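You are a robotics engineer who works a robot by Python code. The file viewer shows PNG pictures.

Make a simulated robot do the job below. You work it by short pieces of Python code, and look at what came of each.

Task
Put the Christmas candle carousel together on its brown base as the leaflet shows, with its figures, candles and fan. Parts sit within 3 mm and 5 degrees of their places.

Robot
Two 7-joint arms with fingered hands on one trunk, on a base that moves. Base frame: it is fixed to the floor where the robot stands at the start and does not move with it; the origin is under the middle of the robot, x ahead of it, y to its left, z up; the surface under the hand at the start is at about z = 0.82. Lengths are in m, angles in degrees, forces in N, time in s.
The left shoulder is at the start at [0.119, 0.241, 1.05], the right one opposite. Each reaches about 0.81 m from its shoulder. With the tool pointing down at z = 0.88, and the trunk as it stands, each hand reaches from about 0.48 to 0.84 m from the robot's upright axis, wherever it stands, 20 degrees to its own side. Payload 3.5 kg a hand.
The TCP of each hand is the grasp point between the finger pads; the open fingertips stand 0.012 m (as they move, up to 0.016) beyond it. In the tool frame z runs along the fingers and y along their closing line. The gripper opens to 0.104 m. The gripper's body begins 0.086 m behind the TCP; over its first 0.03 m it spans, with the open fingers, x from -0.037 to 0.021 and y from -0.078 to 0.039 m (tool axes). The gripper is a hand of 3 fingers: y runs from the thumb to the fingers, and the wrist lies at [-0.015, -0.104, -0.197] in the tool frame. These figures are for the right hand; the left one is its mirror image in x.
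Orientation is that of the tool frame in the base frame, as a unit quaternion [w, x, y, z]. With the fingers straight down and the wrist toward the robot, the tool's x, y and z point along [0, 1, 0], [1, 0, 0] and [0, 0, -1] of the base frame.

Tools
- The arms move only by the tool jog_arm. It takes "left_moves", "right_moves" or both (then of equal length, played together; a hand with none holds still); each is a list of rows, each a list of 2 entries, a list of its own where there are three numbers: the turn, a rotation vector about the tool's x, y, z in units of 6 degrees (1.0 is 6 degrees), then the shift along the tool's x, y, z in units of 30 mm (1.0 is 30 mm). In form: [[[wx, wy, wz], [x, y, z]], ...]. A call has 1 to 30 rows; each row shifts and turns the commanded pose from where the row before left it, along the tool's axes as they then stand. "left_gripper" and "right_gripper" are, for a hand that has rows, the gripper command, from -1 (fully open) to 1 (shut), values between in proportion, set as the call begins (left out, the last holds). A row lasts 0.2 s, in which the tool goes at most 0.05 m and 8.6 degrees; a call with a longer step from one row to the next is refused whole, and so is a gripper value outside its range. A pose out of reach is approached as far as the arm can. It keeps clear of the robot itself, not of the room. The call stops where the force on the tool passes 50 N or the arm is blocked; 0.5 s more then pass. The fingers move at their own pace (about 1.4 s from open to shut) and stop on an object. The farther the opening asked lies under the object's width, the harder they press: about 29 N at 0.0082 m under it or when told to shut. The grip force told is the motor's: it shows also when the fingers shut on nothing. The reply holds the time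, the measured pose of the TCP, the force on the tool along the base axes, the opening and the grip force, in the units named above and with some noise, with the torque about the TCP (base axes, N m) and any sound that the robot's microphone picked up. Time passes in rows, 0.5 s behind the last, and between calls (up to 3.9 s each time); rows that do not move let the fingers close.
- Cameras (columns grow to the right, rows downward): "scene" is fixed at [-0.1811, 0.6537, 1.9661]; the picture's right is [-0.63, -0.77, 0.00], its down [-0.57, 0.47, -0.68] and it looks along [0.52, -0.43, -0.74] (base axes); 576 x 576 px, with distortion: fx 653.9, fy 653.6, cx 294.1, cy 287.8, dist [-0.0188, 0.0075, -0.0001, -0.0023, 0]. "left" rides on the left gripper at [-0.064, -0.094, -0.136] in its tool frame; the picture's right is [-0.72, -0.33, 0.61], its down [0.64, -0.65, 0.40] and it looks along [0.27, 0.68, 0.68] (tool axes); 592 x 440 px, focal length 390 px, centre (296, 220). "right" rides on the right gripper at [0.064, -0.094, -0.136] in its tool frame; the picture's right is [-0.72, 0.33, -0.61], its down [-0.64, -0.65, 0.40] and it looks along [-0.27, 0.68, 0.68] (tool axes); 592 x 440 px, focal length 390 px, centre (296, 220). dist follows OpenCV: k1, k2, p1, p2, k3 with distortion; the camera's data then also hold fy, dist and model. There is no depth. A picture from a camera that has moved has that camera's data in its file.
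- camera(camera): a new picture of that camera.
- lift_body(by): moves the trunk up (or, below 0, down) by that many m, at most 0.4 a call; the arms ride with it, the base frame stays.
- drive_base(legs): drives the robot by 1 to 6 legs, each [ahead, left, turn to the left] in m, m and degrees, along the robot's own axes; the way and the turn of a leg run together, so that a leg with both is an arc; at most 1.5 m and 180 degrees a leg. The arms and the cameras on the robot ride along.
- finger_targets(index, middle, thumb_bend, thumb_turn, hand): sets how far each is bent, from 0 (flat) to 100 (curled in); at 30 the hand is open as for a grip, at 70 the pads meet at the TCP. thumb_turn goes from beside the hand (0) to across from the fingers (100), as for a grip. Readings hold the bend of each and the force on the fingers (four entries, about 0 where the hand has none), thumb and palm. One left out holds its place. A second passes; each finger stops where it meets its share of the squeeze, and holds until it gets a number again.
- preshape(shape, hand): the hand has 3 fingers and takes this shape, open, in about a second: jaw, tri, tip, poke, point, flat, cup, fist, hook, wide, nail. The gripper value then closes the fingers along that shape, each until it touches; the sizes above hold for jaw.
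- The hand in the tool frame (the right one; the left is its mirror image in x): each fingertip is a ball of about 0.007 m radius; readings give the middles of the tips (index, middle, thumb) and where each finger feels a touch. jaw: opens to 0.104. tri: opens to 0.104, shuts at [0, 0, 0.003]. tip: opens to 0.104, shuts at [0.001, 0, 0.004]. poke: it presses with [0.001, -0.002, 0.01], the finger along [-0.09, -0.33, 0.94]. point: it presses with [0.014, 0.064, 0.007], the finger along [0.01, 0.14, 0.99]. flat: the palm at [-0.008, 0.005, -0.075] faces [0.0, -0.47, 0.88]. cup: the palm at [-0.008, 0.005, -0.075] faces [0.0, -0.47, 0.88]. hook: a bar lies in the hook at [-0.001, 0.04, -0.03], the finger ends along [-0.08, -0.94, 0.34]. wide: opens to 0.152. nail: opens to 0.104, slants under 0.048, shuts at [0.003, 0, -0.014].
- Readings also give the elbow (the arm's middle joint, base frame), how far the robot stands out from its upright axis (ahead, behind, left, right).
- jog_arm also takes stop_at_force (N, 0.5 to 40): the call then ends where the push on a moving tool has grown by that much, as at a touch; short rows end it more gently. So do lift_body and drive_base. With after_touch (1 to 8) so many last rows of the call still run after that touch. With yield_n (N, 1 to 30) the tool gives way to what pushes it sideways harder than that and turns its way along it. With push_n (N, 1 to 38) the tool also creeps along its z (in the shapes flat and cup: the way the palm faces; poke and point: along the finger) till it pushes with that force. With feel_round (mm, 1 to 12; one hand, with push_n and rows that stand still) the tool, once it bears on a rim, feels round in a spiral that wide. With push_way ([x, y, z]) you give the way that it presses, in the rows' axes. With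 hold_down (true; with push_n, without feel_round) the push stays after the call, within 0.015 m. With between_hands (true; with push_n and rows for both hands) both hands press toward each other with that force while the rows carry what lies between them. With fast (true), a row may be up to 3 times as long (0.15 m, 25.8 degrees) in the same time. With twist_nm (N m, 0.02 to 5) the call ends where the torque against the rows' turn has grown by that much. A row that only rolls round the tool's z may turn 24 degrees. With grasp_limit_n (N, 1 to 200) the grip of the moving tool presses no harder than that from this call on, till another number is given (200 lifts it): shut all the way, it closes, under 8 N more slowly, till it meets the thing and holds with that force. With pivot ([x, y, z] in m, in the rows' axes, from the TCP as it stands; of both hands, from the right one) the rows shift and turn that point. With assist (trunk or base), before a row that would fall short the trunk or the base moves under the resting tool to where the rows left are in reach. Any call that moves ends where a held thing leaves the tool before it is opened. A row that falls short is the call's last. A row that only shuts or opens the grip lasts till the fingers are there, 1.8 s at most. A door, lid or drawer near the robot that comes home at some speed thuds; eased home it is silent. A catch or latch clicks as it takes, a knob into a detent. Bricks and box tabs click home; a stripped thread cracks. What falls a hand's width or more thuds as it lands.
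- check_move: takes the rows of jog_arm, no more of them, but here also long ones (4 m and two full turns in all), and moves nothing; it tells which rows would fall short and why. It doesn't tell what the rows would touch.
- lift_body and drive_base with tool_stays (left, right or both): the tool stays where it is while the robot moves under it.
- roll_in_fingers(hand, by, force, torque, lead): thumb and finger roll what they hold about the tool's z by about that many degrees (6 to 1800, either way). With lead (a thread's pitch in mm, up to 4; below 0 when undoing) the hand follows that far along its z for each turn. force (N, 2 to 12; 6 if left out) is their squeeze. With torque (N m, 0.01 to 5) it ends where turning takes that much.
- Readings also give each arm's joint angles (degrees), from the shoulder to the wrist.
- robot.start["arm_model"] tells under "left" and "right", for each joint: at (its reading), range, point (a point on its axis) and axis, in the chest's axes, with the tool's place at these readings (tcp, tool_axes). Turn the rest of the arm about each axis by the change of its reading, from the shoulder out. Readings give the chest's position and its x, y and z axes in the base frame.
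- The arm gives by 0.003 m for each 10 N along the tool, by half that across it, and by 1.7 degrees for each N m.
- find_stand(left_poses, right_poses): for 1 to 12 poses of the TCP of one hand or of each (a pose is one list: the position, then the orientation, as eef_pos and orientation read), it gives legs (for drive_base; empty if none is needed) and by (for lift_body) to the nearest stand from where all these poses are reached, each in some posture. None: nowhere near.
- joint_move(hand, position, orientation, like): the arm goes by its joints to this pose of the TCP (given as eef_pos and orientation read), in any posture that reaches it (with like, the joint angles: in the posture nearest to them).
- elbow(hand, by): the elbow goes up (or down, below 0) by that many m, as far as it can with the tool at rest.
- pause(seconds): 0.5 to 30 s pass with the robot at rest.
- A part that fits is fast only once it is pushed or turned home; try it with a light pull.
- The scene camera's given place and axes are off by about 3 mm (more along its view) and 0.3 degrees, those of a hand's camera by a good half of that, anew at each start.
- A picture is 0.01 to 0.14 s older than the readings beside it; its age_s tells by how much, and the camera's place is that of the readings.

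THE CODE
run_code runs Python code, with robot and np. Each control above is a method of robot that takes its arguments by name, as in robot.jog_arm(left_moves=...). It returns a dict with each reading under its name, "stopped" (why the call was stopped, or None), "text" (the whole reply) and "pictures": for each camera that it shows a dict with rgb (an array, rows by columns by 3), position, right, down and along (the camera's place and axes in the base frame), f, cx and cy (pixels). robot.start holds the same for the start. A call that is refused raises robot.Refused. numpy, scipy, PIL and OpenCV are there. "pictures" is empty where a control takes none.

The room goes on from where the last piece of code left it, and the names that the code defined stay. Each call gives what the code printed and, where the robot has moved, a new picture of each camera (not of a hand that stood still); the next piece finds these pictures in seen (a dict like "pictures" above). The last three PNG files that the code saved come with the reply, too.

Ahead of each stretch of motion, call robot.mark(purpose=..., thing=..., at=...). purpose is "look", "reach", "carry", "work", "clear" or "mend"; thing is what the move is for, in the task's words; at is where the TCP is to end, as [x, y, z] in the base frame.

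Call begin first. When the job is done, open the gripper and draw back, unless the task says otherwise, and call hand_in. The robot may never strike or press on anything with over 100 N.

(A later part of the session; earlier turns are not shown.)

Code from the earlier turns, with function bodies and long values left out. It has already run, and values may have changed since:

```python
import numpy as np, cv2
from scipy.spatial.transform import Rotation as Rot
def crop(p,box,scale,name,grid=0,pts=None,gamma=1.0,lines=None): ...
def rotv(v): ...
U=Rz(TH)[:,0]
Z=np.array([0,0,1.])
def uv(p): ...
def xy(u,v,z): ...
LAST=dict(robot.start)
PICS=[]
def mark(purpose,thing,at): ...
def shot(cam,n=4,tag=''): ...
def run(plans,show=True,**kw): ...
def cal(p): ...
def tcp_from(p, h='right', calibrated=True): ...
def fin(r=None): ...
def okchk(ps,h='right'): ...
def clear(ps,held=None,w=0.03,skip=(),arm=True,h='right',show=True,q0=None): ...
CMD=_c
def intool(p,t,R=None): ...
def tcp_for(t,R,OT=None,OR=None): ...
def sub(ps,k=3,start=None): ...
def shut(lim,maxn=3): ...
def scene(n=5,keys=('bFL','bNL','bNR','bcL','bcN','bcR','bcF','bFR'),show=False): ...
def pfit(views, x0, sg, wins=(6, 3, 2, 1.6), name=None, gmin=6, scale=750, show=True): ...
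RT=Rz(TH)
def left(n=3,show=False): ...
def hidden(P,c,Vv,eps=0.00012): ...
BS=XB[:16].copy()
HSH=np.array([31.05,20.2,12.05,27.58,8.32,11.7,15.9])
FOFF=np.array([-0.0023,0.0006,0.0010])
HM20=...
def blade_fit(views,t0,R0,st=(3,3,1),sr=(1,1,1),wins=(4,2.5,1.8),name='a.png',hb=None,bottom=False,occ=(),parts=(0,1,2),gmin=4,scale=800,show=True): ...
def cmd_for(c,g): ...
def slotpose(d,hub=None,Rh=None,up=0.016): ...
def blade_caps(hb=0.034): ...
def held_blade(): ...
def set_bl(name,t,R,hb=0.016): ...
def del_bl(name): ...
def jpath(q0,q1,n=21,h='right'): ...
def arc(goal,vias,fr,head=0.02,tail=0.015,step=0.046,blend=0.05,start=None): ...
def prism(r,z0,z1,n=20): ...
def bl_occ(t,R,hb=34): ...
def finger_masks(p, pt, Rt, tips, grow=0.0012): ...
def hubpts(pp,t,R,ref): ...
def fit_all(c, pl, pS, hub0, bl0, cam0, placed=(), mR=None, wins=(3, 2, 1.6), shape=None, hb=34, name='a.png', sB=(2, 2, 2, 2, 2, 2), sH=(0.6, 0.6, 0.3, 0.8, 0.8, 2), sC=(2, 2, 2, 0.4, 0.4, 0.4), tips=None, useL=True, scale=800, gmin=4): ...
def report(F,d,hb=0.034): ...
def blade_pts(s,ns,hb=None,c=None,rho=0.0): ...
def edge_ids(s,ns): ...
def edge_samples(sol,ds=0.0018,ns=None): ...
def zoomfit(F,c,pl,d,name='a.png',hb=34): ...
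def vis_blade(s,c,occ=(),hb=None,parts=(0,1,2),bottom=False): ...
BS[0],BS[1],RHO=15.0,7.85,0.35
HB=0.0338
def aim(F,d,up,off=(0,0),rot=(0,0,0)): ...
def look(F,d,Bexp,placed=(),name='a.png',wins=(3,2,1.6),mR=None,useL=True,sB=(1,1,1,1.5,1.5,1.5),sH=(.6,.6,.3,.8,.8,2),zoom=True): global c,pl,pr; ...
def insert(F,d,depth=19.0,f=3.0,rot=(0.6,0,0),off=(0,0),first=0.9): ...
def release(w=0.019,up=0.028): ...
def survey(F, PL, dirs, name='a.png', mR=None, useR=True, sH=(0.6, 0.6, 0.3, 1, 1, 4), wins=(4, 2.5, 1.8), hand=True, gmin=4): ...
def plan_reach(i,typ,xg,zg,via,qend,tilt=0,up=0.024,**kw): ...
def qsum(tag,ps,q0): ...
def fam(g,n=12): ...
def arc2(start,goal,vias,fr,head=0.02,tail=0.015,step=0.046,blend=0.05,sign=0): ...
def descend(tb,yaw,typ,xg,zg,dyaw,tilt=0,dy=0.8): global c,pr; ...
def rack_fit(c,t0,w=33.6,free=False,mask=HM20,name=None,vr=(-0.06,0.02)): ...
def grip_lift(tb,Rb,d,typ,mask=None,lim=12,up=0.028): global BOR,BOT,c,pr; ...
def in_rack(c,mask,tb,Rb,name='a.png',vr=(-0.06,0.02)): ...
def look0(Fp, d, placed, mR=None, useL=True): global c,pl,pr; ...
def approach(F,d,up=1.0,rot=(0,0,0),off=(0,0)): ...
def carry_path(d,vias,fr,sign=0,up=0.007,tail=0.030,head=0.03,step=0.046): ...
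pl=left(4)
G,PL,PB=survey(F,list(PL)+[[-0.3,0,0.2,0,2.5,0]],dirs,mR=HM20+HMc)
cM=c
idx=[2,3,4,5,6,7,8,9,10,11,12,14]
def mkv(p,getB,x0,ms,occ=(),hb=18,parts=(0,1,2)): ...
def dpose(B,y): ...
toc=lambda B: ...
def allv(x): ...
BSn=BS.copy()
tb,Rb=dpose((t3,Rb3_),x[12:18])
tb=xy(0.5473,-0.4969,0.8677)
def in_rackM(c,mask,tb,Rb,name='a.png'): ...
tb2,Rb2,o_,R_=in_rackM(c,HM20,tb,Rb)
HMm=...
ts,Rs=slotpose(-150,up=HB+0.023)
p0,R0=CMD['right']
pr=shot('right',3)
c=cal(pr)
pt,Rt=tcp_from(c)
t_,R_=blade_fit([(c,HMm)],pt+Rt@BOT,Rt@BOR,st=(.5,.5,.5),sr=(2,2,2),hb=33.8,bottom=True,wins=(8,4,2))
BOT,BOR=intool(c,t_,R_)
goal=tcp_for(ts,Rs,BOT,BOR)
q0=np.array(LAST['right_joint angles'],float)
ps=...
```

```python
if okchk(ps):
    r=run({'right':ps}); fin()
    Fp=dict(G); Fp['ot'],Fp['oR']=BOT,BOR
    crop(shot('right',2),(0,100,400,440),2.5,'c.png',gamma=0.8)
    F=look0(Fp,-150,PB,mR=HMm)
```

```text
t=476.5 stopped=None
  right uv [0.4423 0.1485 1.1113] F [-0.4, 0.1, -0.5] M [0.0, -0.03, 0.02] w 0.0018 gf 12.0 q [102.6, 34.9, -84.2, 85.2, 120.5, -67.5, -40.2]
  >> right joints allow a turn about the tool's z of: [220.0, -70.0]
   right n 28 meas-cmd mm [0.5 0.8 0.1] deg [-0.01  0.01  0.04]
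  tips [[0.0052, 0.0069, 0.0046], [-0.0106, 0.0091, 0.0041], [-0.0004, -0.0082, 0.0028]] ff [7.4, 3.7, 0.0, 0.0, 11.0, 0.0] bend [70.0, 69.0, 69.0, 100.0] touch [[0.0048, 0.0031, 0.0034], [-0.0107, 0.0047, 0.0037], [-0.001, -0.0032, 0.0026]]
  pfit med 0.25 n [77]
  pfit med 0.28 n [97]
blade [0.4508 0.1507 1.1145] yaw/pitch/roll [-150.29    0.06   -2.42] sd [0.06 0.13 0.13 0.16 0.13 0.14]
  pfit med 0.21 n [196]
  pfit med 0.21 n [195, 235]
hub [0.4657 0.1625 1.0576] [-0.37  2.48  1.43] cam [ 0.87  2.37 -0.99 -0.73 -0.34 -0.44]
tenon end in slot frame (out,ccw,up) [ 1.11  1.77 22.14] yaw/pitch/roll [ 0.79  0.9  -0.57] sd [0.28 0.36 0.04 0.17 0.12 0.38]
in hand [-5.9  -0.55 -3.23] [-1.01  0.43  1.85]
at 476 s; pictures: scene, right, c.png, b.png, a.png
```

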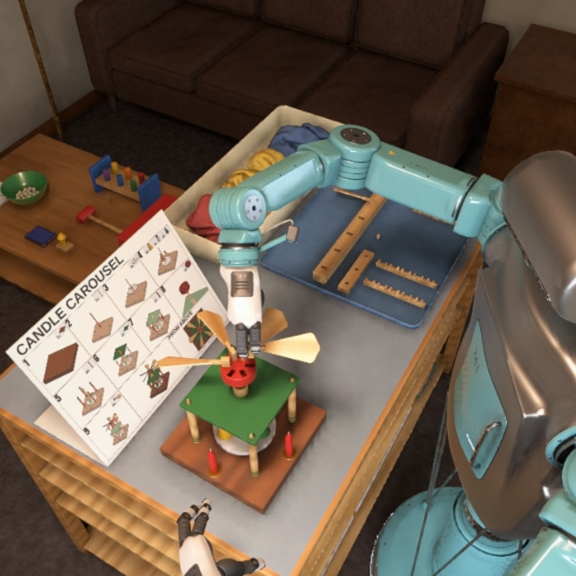

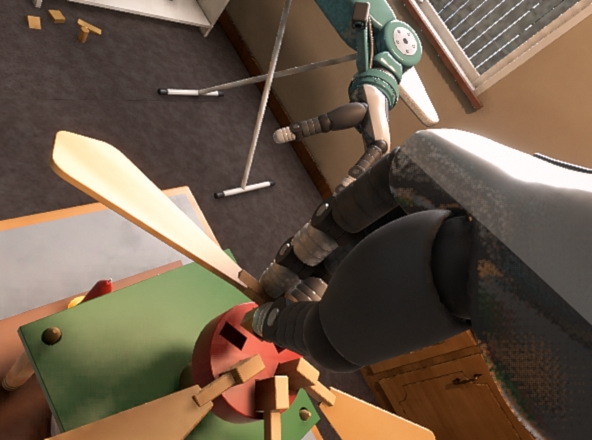

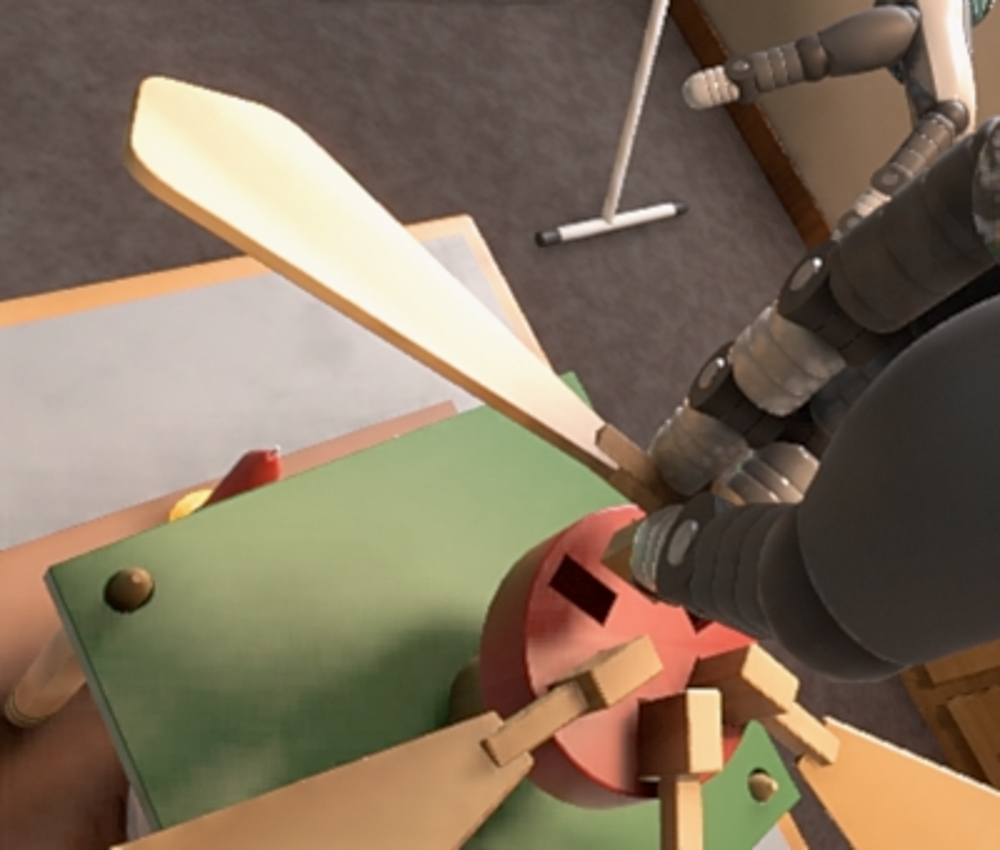

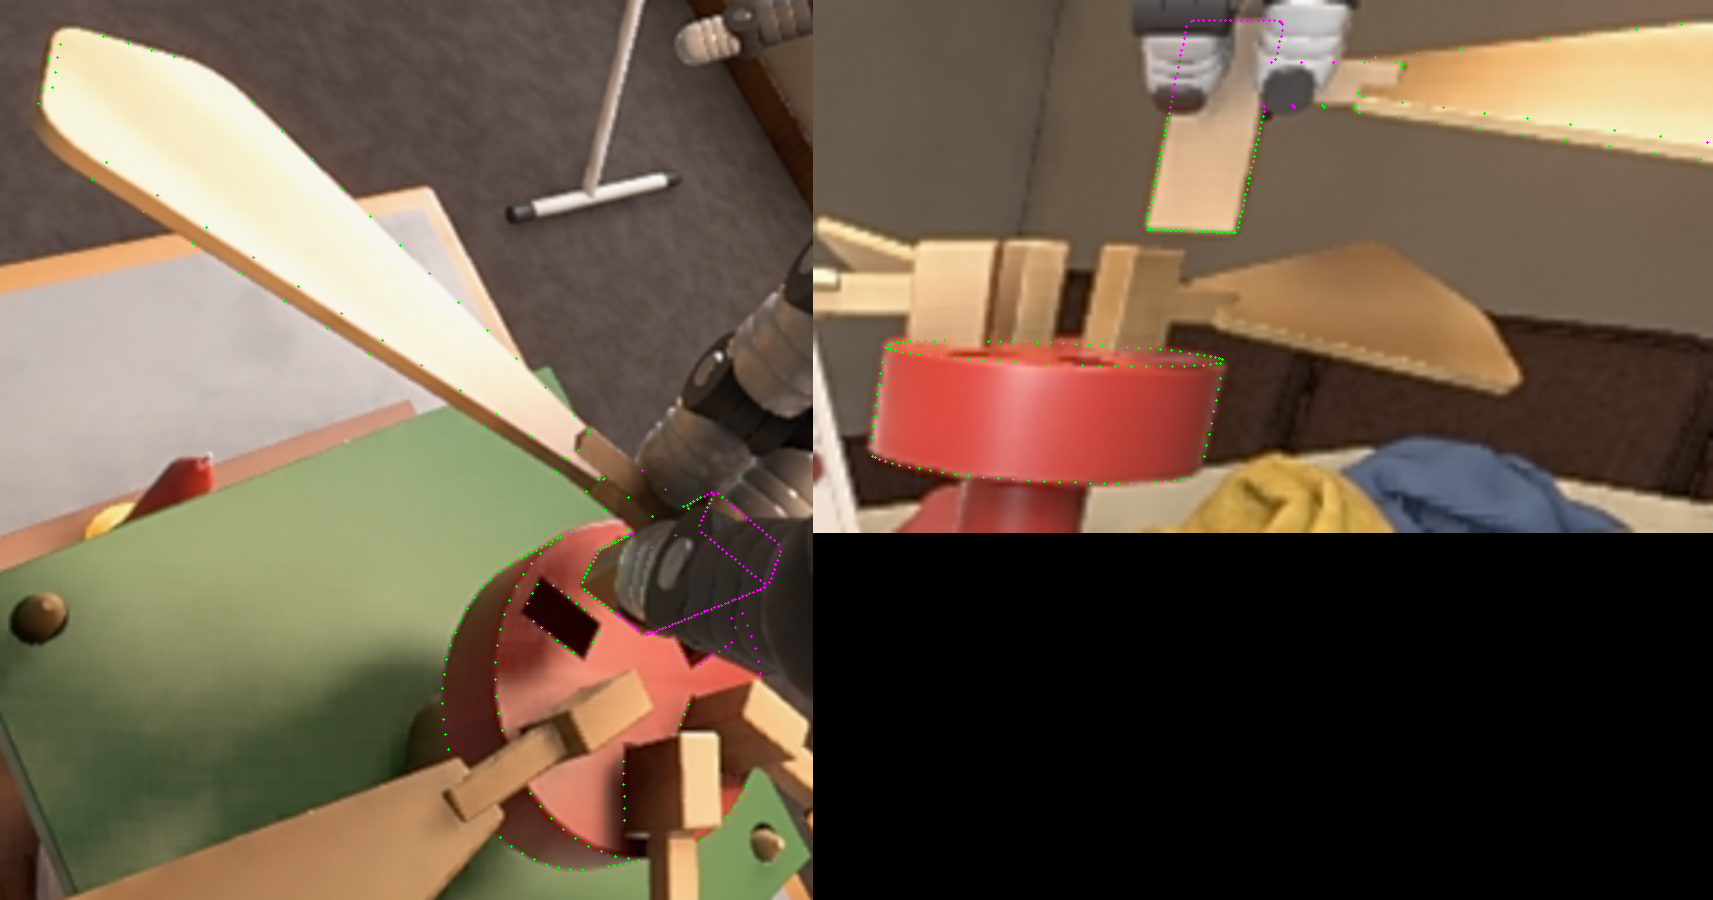

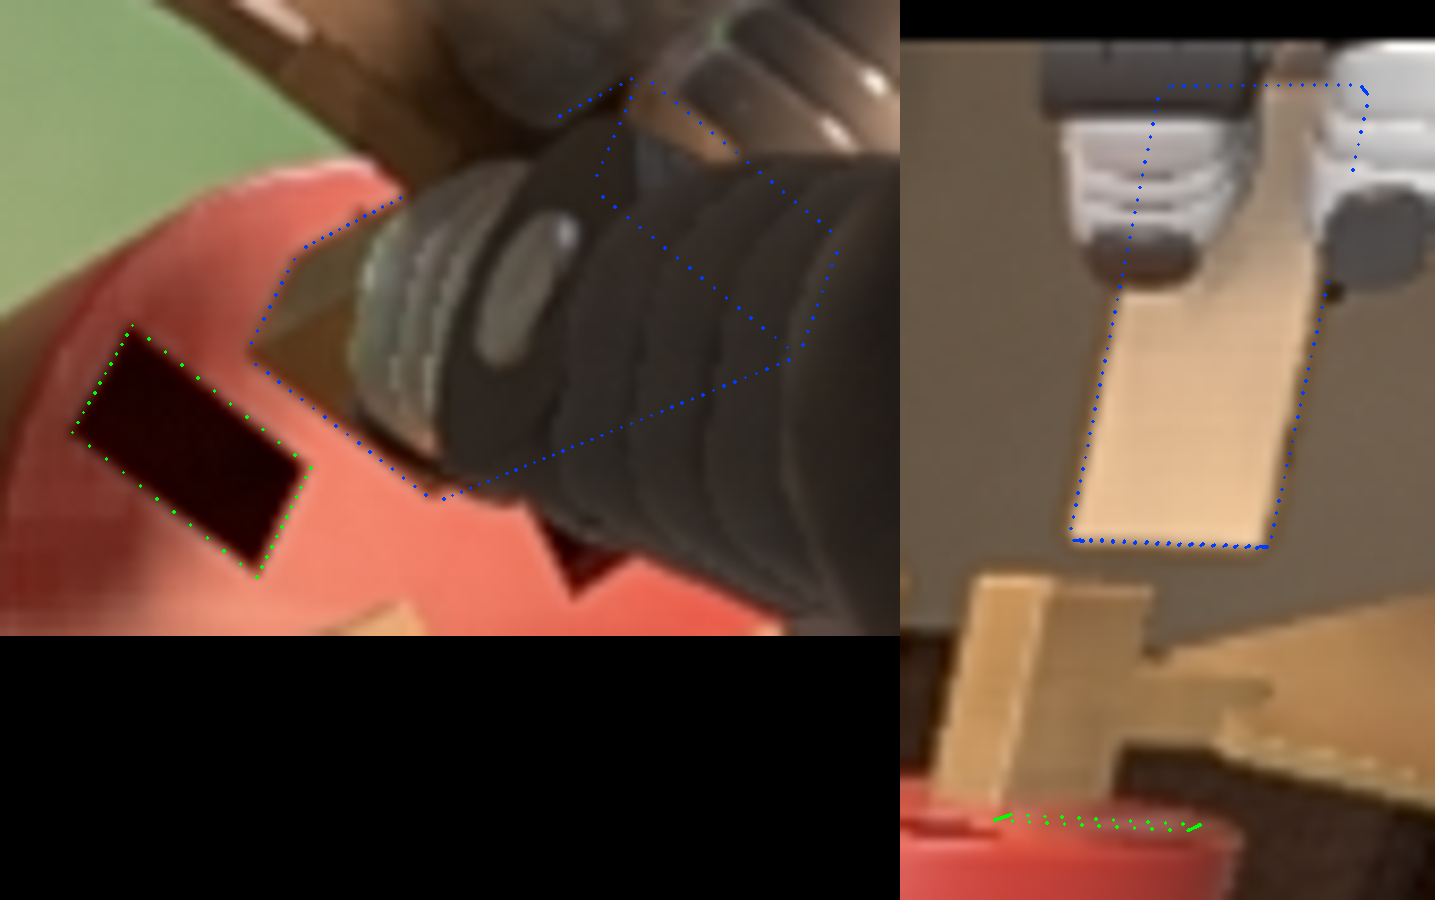

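```python
def approach2(F,d,up=1.2,rot=(0,0,0),off=(0,0)):
    g,Bexp=aim(F,d,up,off,rot); P0,R0=CMD['right']; print((uv(g[0]-P0)*1000).round(2)); ax=slotpose(d,*F['H'])[1][:,2]; h=(F['e'][2]-up)/1000
    rv=Rot.from_matrix(g[1]@R0.T).as_rotvec(); f=min(1,np.radians(6)/max(np.linalg.norm(rv),1e-6))
    top=g[0]+ax*h
    ps=[(P0+(top-P0)*f-ax*h*0.12,rotv(rv*f)@R0)]+[(g[0]+ax*h*s,g[1]) for s in (0.62,0.34,0.1,0)]
    r=run({'right':ps},stop_at_force=2); fin(); return r
r=approach2(F,-150,1.1)
F=look(F,-150,None,PB,mR=HMm)
```

```text
[ -0.6    3.23 -20.82]
t=477.8 stopped=None
  right uv [0.4439 0.151  1.0915] F [-0.8, 0.1, 0.4] M [0.01, 0.03, 0.03] w 0.0018 gf 11.7 q [100.5, 34.6, -84.9, 85.5, 118.9, -65.9, -39.5]
  >> right joints allow a turn about the tool's z of: [220.0, -70.0]
   right n 5 meas-cmd mm [ 1.1 -0.1  0.2] deg [ 0.14 -0.03 -0.17]
  tips [[0.0052, 0.0069, 0.0046], [-0.0106, 0.0091, 0.0041], [-0.0004, -0.0082, 0.0028]] ff [7.4, 3.7, 0.1, 0.1, 11.1, 0.0] bend [70.0, 69.0, 69.0, 100.0] touch [[0.0047, 0.003, 0.0045], [-0.0114, 0.004, 0.0044], [-0.0011, -0.0041, 0.0024]]
  pfit med 0.24 n [168]
  pfit med 0.28 n [166, 209]
hub [0.4661 0.1622 1.0576] [-1.55  2.31  1.25] cam [ 1.01  2.17 -0.63 -1.27 -0.54 -0.67]
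tenon end in slot frame (out,ccw,up) [-0.04  0.95  1.33] yaw/pitch/roll [ 1.28  0.38 -0.71] sd [0.27 0.36 0.07 0.18 0.12 0.38]
in hand [-6.03 -0.63 -3.44] [-1.    0.55  1.96]
at 478 s; pictures: scene, right, b.png, a.png
```

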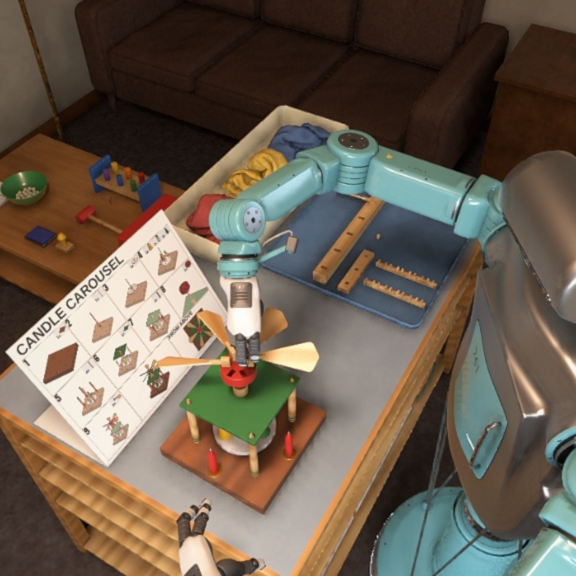

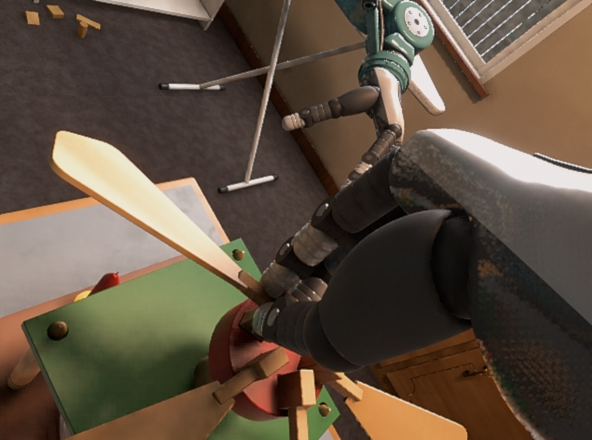

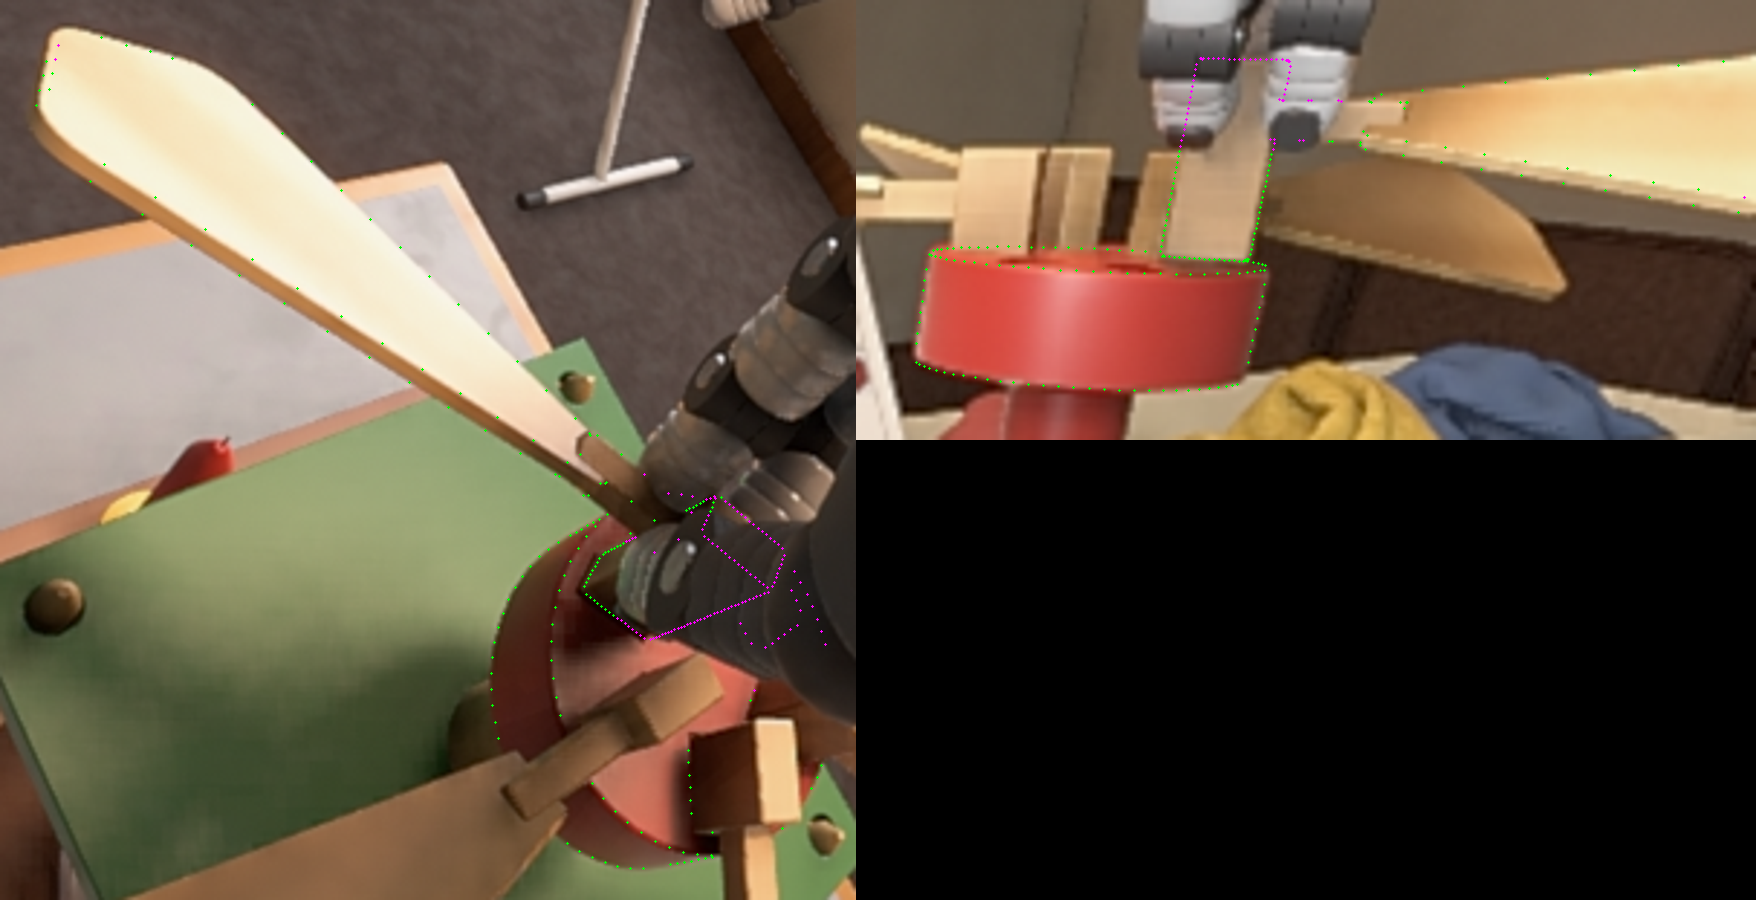

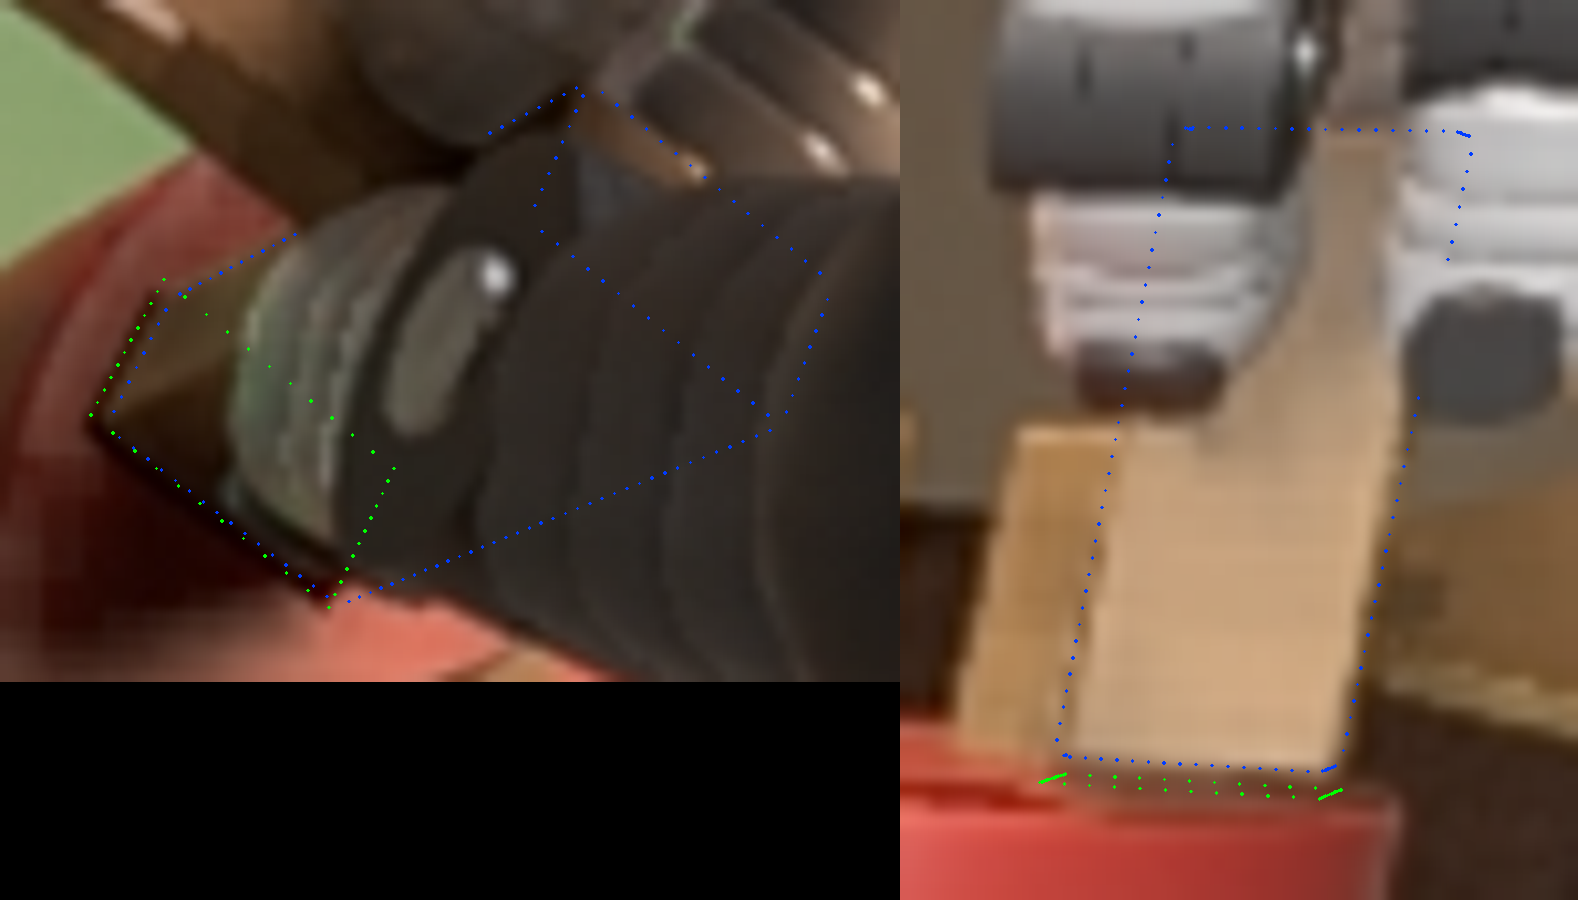

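```python
src=open('lib20.py').read()
src=src.replace("tips=None,useL=True,scale=800,gmin=4):","tips=None,useL=True,scale=800,gmin=4,att=None):")
src=src.replace("""        H,B,s=un(x); pt,Rt=fromcam(x,*tcp_from(c)); Vs=[]; occP=[o for t_,R_ in placed for o in bl_occ(t_,R_,16)]""","""        H,B,s=un(x); pt,Rt=fromcam(x,*tcp_from(c)); Vs=[]; att_=(ATT if att is None else att); PW=[(H[0]+H[1]@a,H[1]@b) for a,b in att_] if len(att_) else placed; occP=[o for t_,R_ in PW for o in bl_occ(t_,R_,18)]""")
src=src.replace("""            def fn(x,pp,kind=kind,ref=ref,okH=okH,okB=okB,ns=ns,cb=B[1].T@(cp-B[0])):""","""            PA,TA=att_pts(att_,H,cp,[hubS]+bl_occ(*B,hb),kind)
            def fn(x,pp,kind=kind,ref=ref,okH=okH,okB=okB,ns=ns,cb=B[1].T@(cp-B[0]),PA=PA,TA=TA):""")
src=src.replace("P=np.vstack([P1[okH],P2[okB]@B[1].T+B[0]]); T=np.vstack([T1[okH],T2[okB]@B[1].T])","P=np.vstack([P1[okH],P2[okB]@B[1].T+B[0],PA@H[1].T+H[0]]); T=np.vstack([T1[okH],T2[okB]@B[1].T,TA@H[1].T])")
src+='''
ATT=[]
def one_att(j,att,H,cp,occ,kind):
    s=np.r_[BS,RHO]; s[15]=17; PW=[(H[0]+H[1]@a,H[1]@b) for a,b in att]; t,R=PW[j]; cb=R.T@(cp-t); ok,ns=vis_blade(s[:16],cb); P,T=blade_pts(s,ns,c=cb,rho=RHO); W=P@R.T+t
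    for o in list(occ)+[o for k,B in enumerate(PW) if k!=j for o in bl_occ(*B,18)]: ok&=~hidden(W,cp,o,-0.0008)
    I=edge_ids(s,ns); ok&=(I[:,0]!=0)|(np.arange(len(ok))%2==0)
    if kind=='S': ok&=I[:,0]==2
    return P[ok],T[ok]
def att_pts(att,H,cp,occ,kind):
    PA=[np.zeros((0,3))]; TA=[np.zeros((0,3))]
    for j,(a,b) in enumerate(att):
        P,T=one_att(j,att,H,cp,occ,kind); PA.append(P@b.T+a); TA.append(T@b.T)
    return np.vstack(PA),np.vstack(TA)
def refine_att(F,c,pl,mR,att,tips,name=None,wins=(3,2,1.6)):
    H=F['H']; y=F['cam']; Q=rotv(np.radians(xy(*y[3:]))); occ=[prism(HSH[0]/1000,-HSH[1]/1000,0)@H[1].T+H[0]]+bl_occ(*F['B'],33.8); out=[]
    for j,(a,b) in enumerate(att):
        def ps_(x): return a+b@x[:3]/1000,b@rotv(np.radians(x[3:]))
        Vs=[]
        for kind,p in (('R',c),('L',pl)):
            cp=Q.T@(p['position']-H[0]-xy(*y[:3])/1000)+H[0] if kind=='R' else p['position']; P,T=one_att(j,att,H,cp,occ,kind)
            def fn(x,pp,P=P,T=T,kind=kind):
                t,R=ps_(x); R=H[1]@R; W=P@R.T+H[1]@t; T_=T@R.T
                return (pp,W@Q.T+H[0]+xy(*y[:3])/1000,T_@Q.T) if kind=='R' else (pp,W+H[0],T_)
            if len(P): Vs.append((p,fn,mR if kind=='R' else finger_masks(p,*F['tcp'],tips)))
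        x,sd=pfit(Vs,np.zeros(6),[.5,.5,.4,1.5,1.5,1.5],wins=wins,gmin=4,show=False); print(' att',j,x.round(2)); out.append(ps_(x))
    return out
'''
open('lib20.py','w').write(src); exec(src)
Fnow=F; cnow,plnow=c,pl
k1=[k for k,p in enumerate(PICS) if abs(p['t']-476.5)<0.06]; c1=cal([PICS[k] for k in k1 if PICS[k]['cam']=='right'][-1]); pl1=dict(pl); pl1['rgb']=[PICS[k] for k in k1 if PICS[k]['cam']=='left'][-1]['rgb']
att0=[(G['H'][1].T@(t-G['H'][0]),G['H'][1].T@R) for t,R in PB]
pt,Rt=tcp_from(c1); cam1=np.array([0.87,2.37,-0.99,-0.73,-0.34,-0.44]); Q=rotv(np.radians(xy(*cam1[3:]))); H1=(xy(0.4657,0.1625,1.0576),RT@Rot.from_euler('ZYX',[-0.37,2.48,1.43],degrees=True).as_matrix())
B1=(Q.T@(pt+Rt@F['ot']-H1[0]-xy(*cam1[:3])/1000)+H1[0],Q.T@Rt@F['oR'])
F1=fit_all(c1,pl1,None,H1,B1,cam1,placed=PB,mR=HMm,hb=33.8,name=None,att=[],wins=(2,1.6)); report(F1,-150,HB)
att=refine_att(F1,c1,pl1,HMm,att0,LAST['right_fingertips'])
F1=fit_all(c1,pl1,None,F1['H'],F1['B'],F1['cam'],mR=HMm,hb=33.8,name=None,att=att,wins=(2,1.6)); report(F1,-150,HB)
ATT=refine_att(F1,c1,pl1,HMm,att,LAST['right_fingertips'],wins=(2,1.6))
F=fit_all(cnow,plnow,None,F1['H'],Fnow['B'],Fnow['cam'],mR=HMm,hb=33.8,name='b.png',wins=(3,2,1.6),sH=(.15,.15,.1,.2,.2,.3)); F['e'],F['a']=report(F,-150,HB); zoomfit(F,cnow,plnow,-150)
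```

```text
pfit med 0.17 n [182, 216]
hub [0.466  0.1624 1.0578] [0.67 1.6  1.07] cam [ 0.36  2.55 -1.06 -1.01 -0.32 -0.95]
tenon end in slot frame (out,ccw,up) [ 0.81  2.04 22.  ] yaw/pitch/roll [ 0.41  0.29 -1.48] sd [0.3  0.38 0.04 0.18 0.13 0.38]
in hand [-6.09 -0.42 -3.08] [-0.84  0.2   1.93]
 att 0 [ 0.7  -0.09 -0.1  -0.43 -0.2  -0.58]
 att 1 [ 0.21 -0.79  0.28  0.81  0.    0.16]
 att 2 [-0.23 -0.59  0.28 -0.01 -0.29  0.16]
  pfit med 0.21 n [383, 466]
hub [0.4661 0.1625 1.0578] [-0.14  1.74  1.12] cam [ 0.36  2.55 -1.12 -1.04 -0.39 -0.1 ]
tenon end in slot frame (out,ccw,up) [ 0.86  2.01 21.96] yaw/pitch/roll [ 0.36  0.36 -1.42] sd [0.23 0.29 0.04 0.13 0.09 0.13]
in hand [-6.08 -0.37 -2.98] [-0.87  0.23  1.94]
 att 0 [-0.04  0.    0.01  0.07  0.01 -0.03]
 att 1 [ 0.02 -0.04  0.03  0.35  0.2  -0.1 ]
 att 2 [-0.11 -0.06  0.05 -0.27  0.01  0.04]
  pfit med 0.22 n [327, 396]
hub [0.4659 0.1623 1.0578] [-0.32  1.72  1.1 ] cam [ 1.05  2.07 -0.8  -1.05 -0.5   0.07]
tenon end in slot frame (out,ccw,up) [-0.11  0.21  1.22] yaw/pitch/roll [-0.79 -0.02 -1.06] sd [0.11 0.14 0.06 0.13 0.09 0.12]
in hand [-5.97 -0.6  -3.27] [-1.08  0.6   1.86]
at 478 s; pictures: b.png, a.png
```

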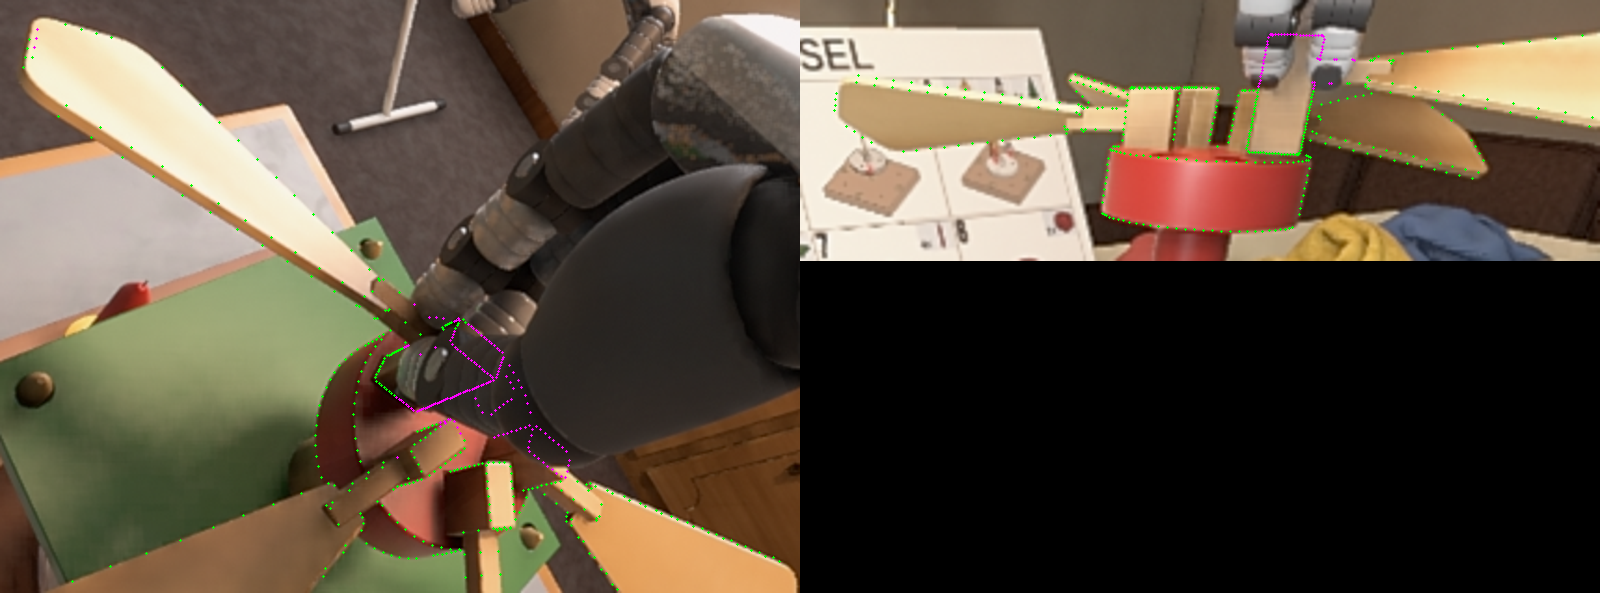

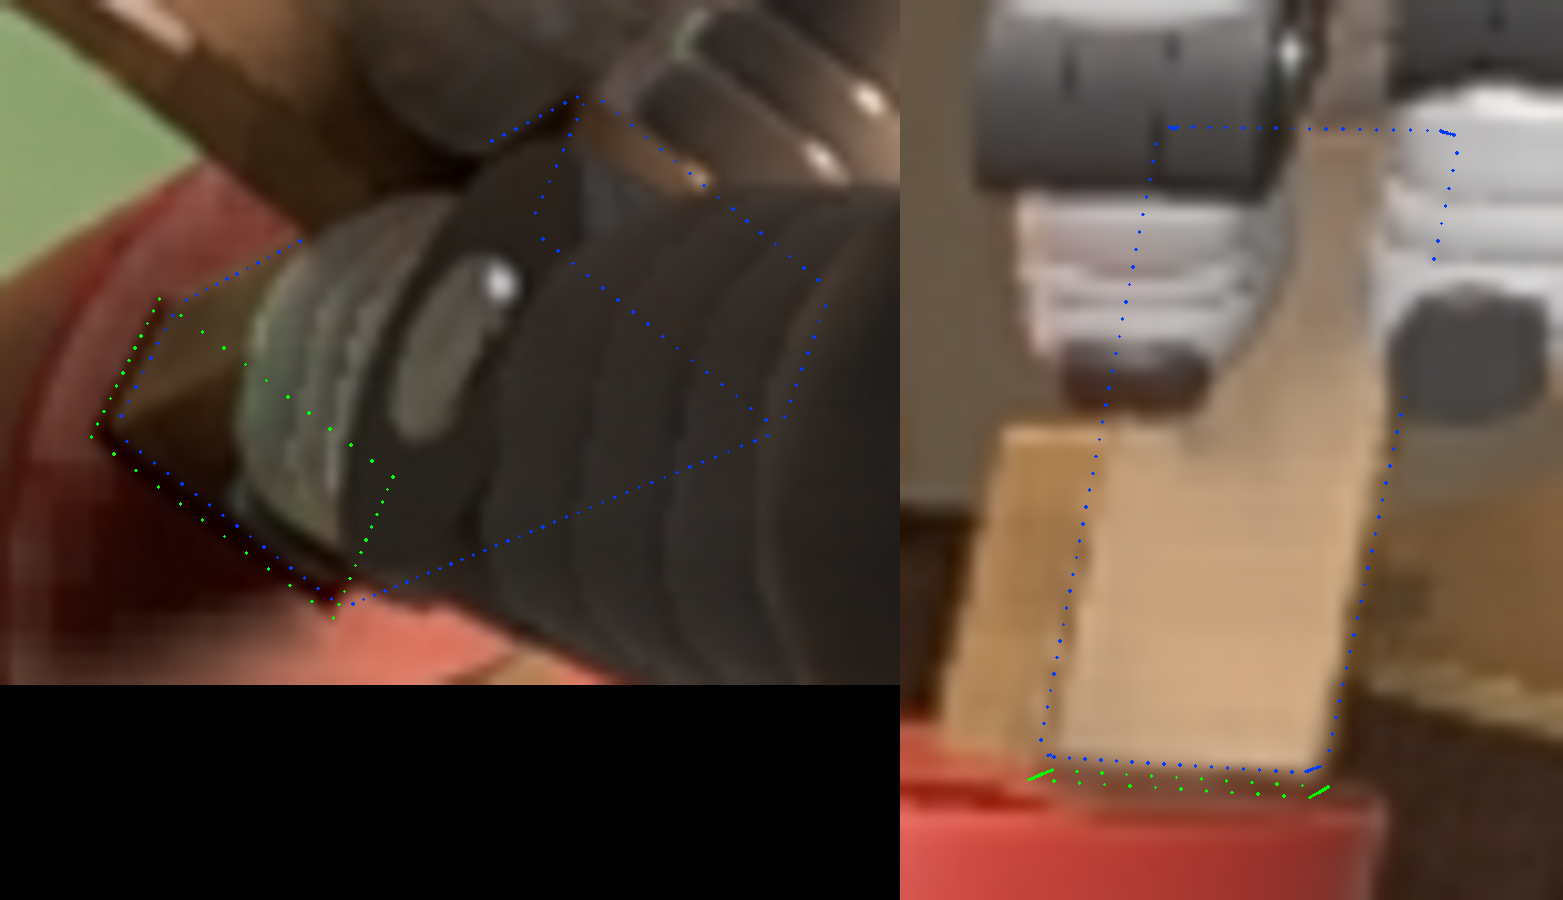

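```python
r=insert(F,-150,depth=18,rot=(0,0,-0.4),off=(0,0),first=1.0)
F0=F; F=look(F0,-150,None,PB,mR=HMm,zoom=False,sH=(.6,.6,.3,1,1,3))
```

```text
t=480.0 stopped=None
  right uv [0.4422 0.1519 1.0736] F [0.1, -0.4, 2.8] M [0.01, 0.0, -0.01] w 0.0018 gf 11.5 q [101.1, 34.3, -87.7, 85.8, 119.6, -64.2, -40.9]
  >> right joints allow a turn about the tool's z of: [220.0, -70.0]
   right n 9 meas-cmd mm [-0.  -0.2  1.3] deg [ 0.08 -0.07 -0.09]
  tips [[0.0052, 0.0069, 0.0046], [-0.0106, 0.0091, 0.0041], [-0.0004, -0.0082, 0.0028]] ff [7.4, 4.0, 0.0, 0.1, 11.4, 0.0] bend [70.0, 69.0, 69.0, 100.0] touch [[0.0049, 0.0038, 0.0037], [-0.0109, 0.0043, 0.0043], [-0.001, -0.0041, 0.0026]]
sank 16.8
  pfit med 0.30 n [256]
  pfit med 0.22 n [257, 289]
hub [0.466  0.1626 1.0576] [-0.79  0.58  0.96] cam [ 0.29  3.92 -0.39 -0.84 -0.4   0.17]
tenon end in slot frame (out,ccw,up) [ -0.28  -0.42 -15.97] yaw/pitch/roll [ 0.24  0.52 -0.88] sd [0.24 0.32 0.13 0.16 0.13 0.18]
in hand [-5.64 -0.62 -3.88] [-1.1   2.12  1.86]
at 480 s; pictures: scene, right, b.png
```

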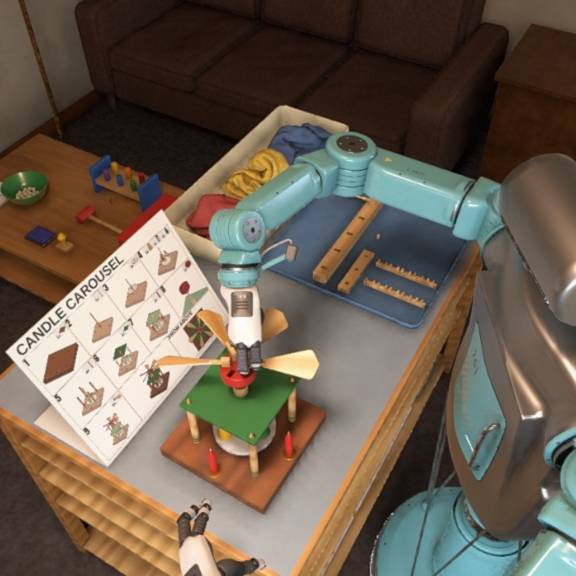

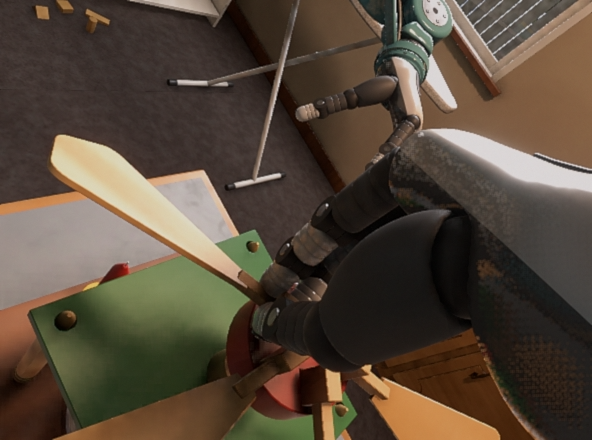

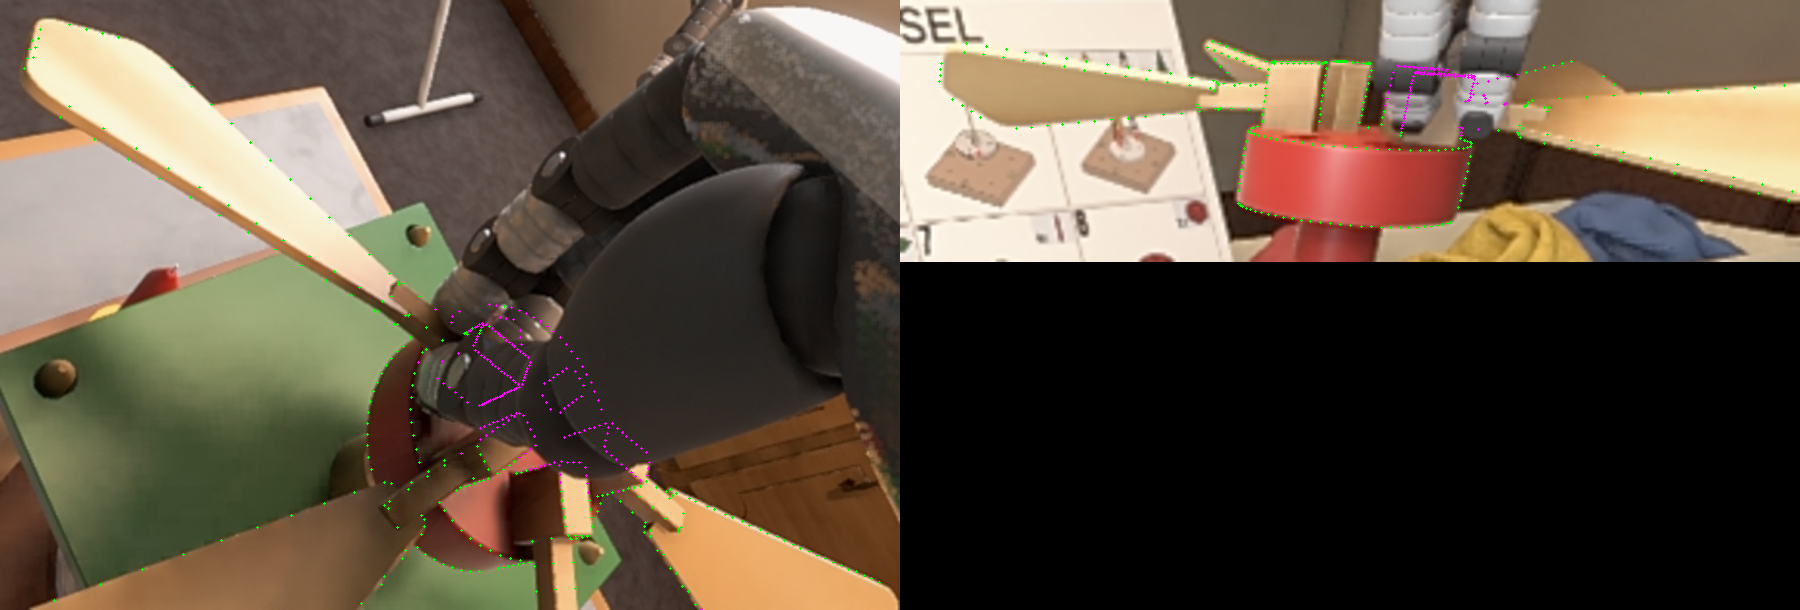

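```python
r=release(0.012,0.029)
pr=shot('right',4); c=cal(pr); pl=left(4); pS=scene(5)
dirs=[-90,-30,30,-150]
G,PL,PB=survey(F,list(PL)+[[-0.3,0,0.2,0,2.5,0]],dirs,mR=HM20+HMm)
```

```text
t=482.3 stopped=None
  right uv [0.4426 0.1531 1.1012] F [1.3, -1.2, 0.2] M [0.01, 0.0, 0.01] w 0.0098 gf 0.1 q [103.4, 33.7, -85.9, 84.5, 120.6, -67.4, -39.6]
  >> right joints allow a turn about the tool's z of: [210.0, -70.0]
   right n 5 meas-cmd mm [ 0.5  0.  -0. ] deg [-0.09 -0.1  -0.11]
  tips [[0.006, 0.0126, 0.0036], [-0.0109, 0.0131, 0.0044], [-0.0003, -0.014, 0.003]] ff [0.0, 0.0, 0.0, 0.0, 0.0, 0.1] bend [65.0, 65.0, 66.0, 100.0] touch None
  pfit med 0.22 n [356, 505, 266]
hub [0.4649 0.1622 1.0582] [-1.13  1.27  0.87] cam [ 0.41  3.08 -0.54 -0.54 -0.16  0.16]
 blade -90 out,ccw,up [-0.3  -0.15  0.03] yaw,pitch,roll [-0.02  3.42  0.89]
 blade -30 out,ccw,up [-0.05 -0.07  0.29] yaw,pitch,roll [0.44 2.59 2.01]
 blade 30 out,ccw,up [-0.18 -0.06  0.38] yaw,pitch,roll [ 0.14  1.77 -0.49]
 blade -150 out,ccw,up [-0.3  -0.28 -0.26] yaw,pitch,roll [-0.13  3.21 -1.16]
at 482 s; pictures: scene, right, a.png
```

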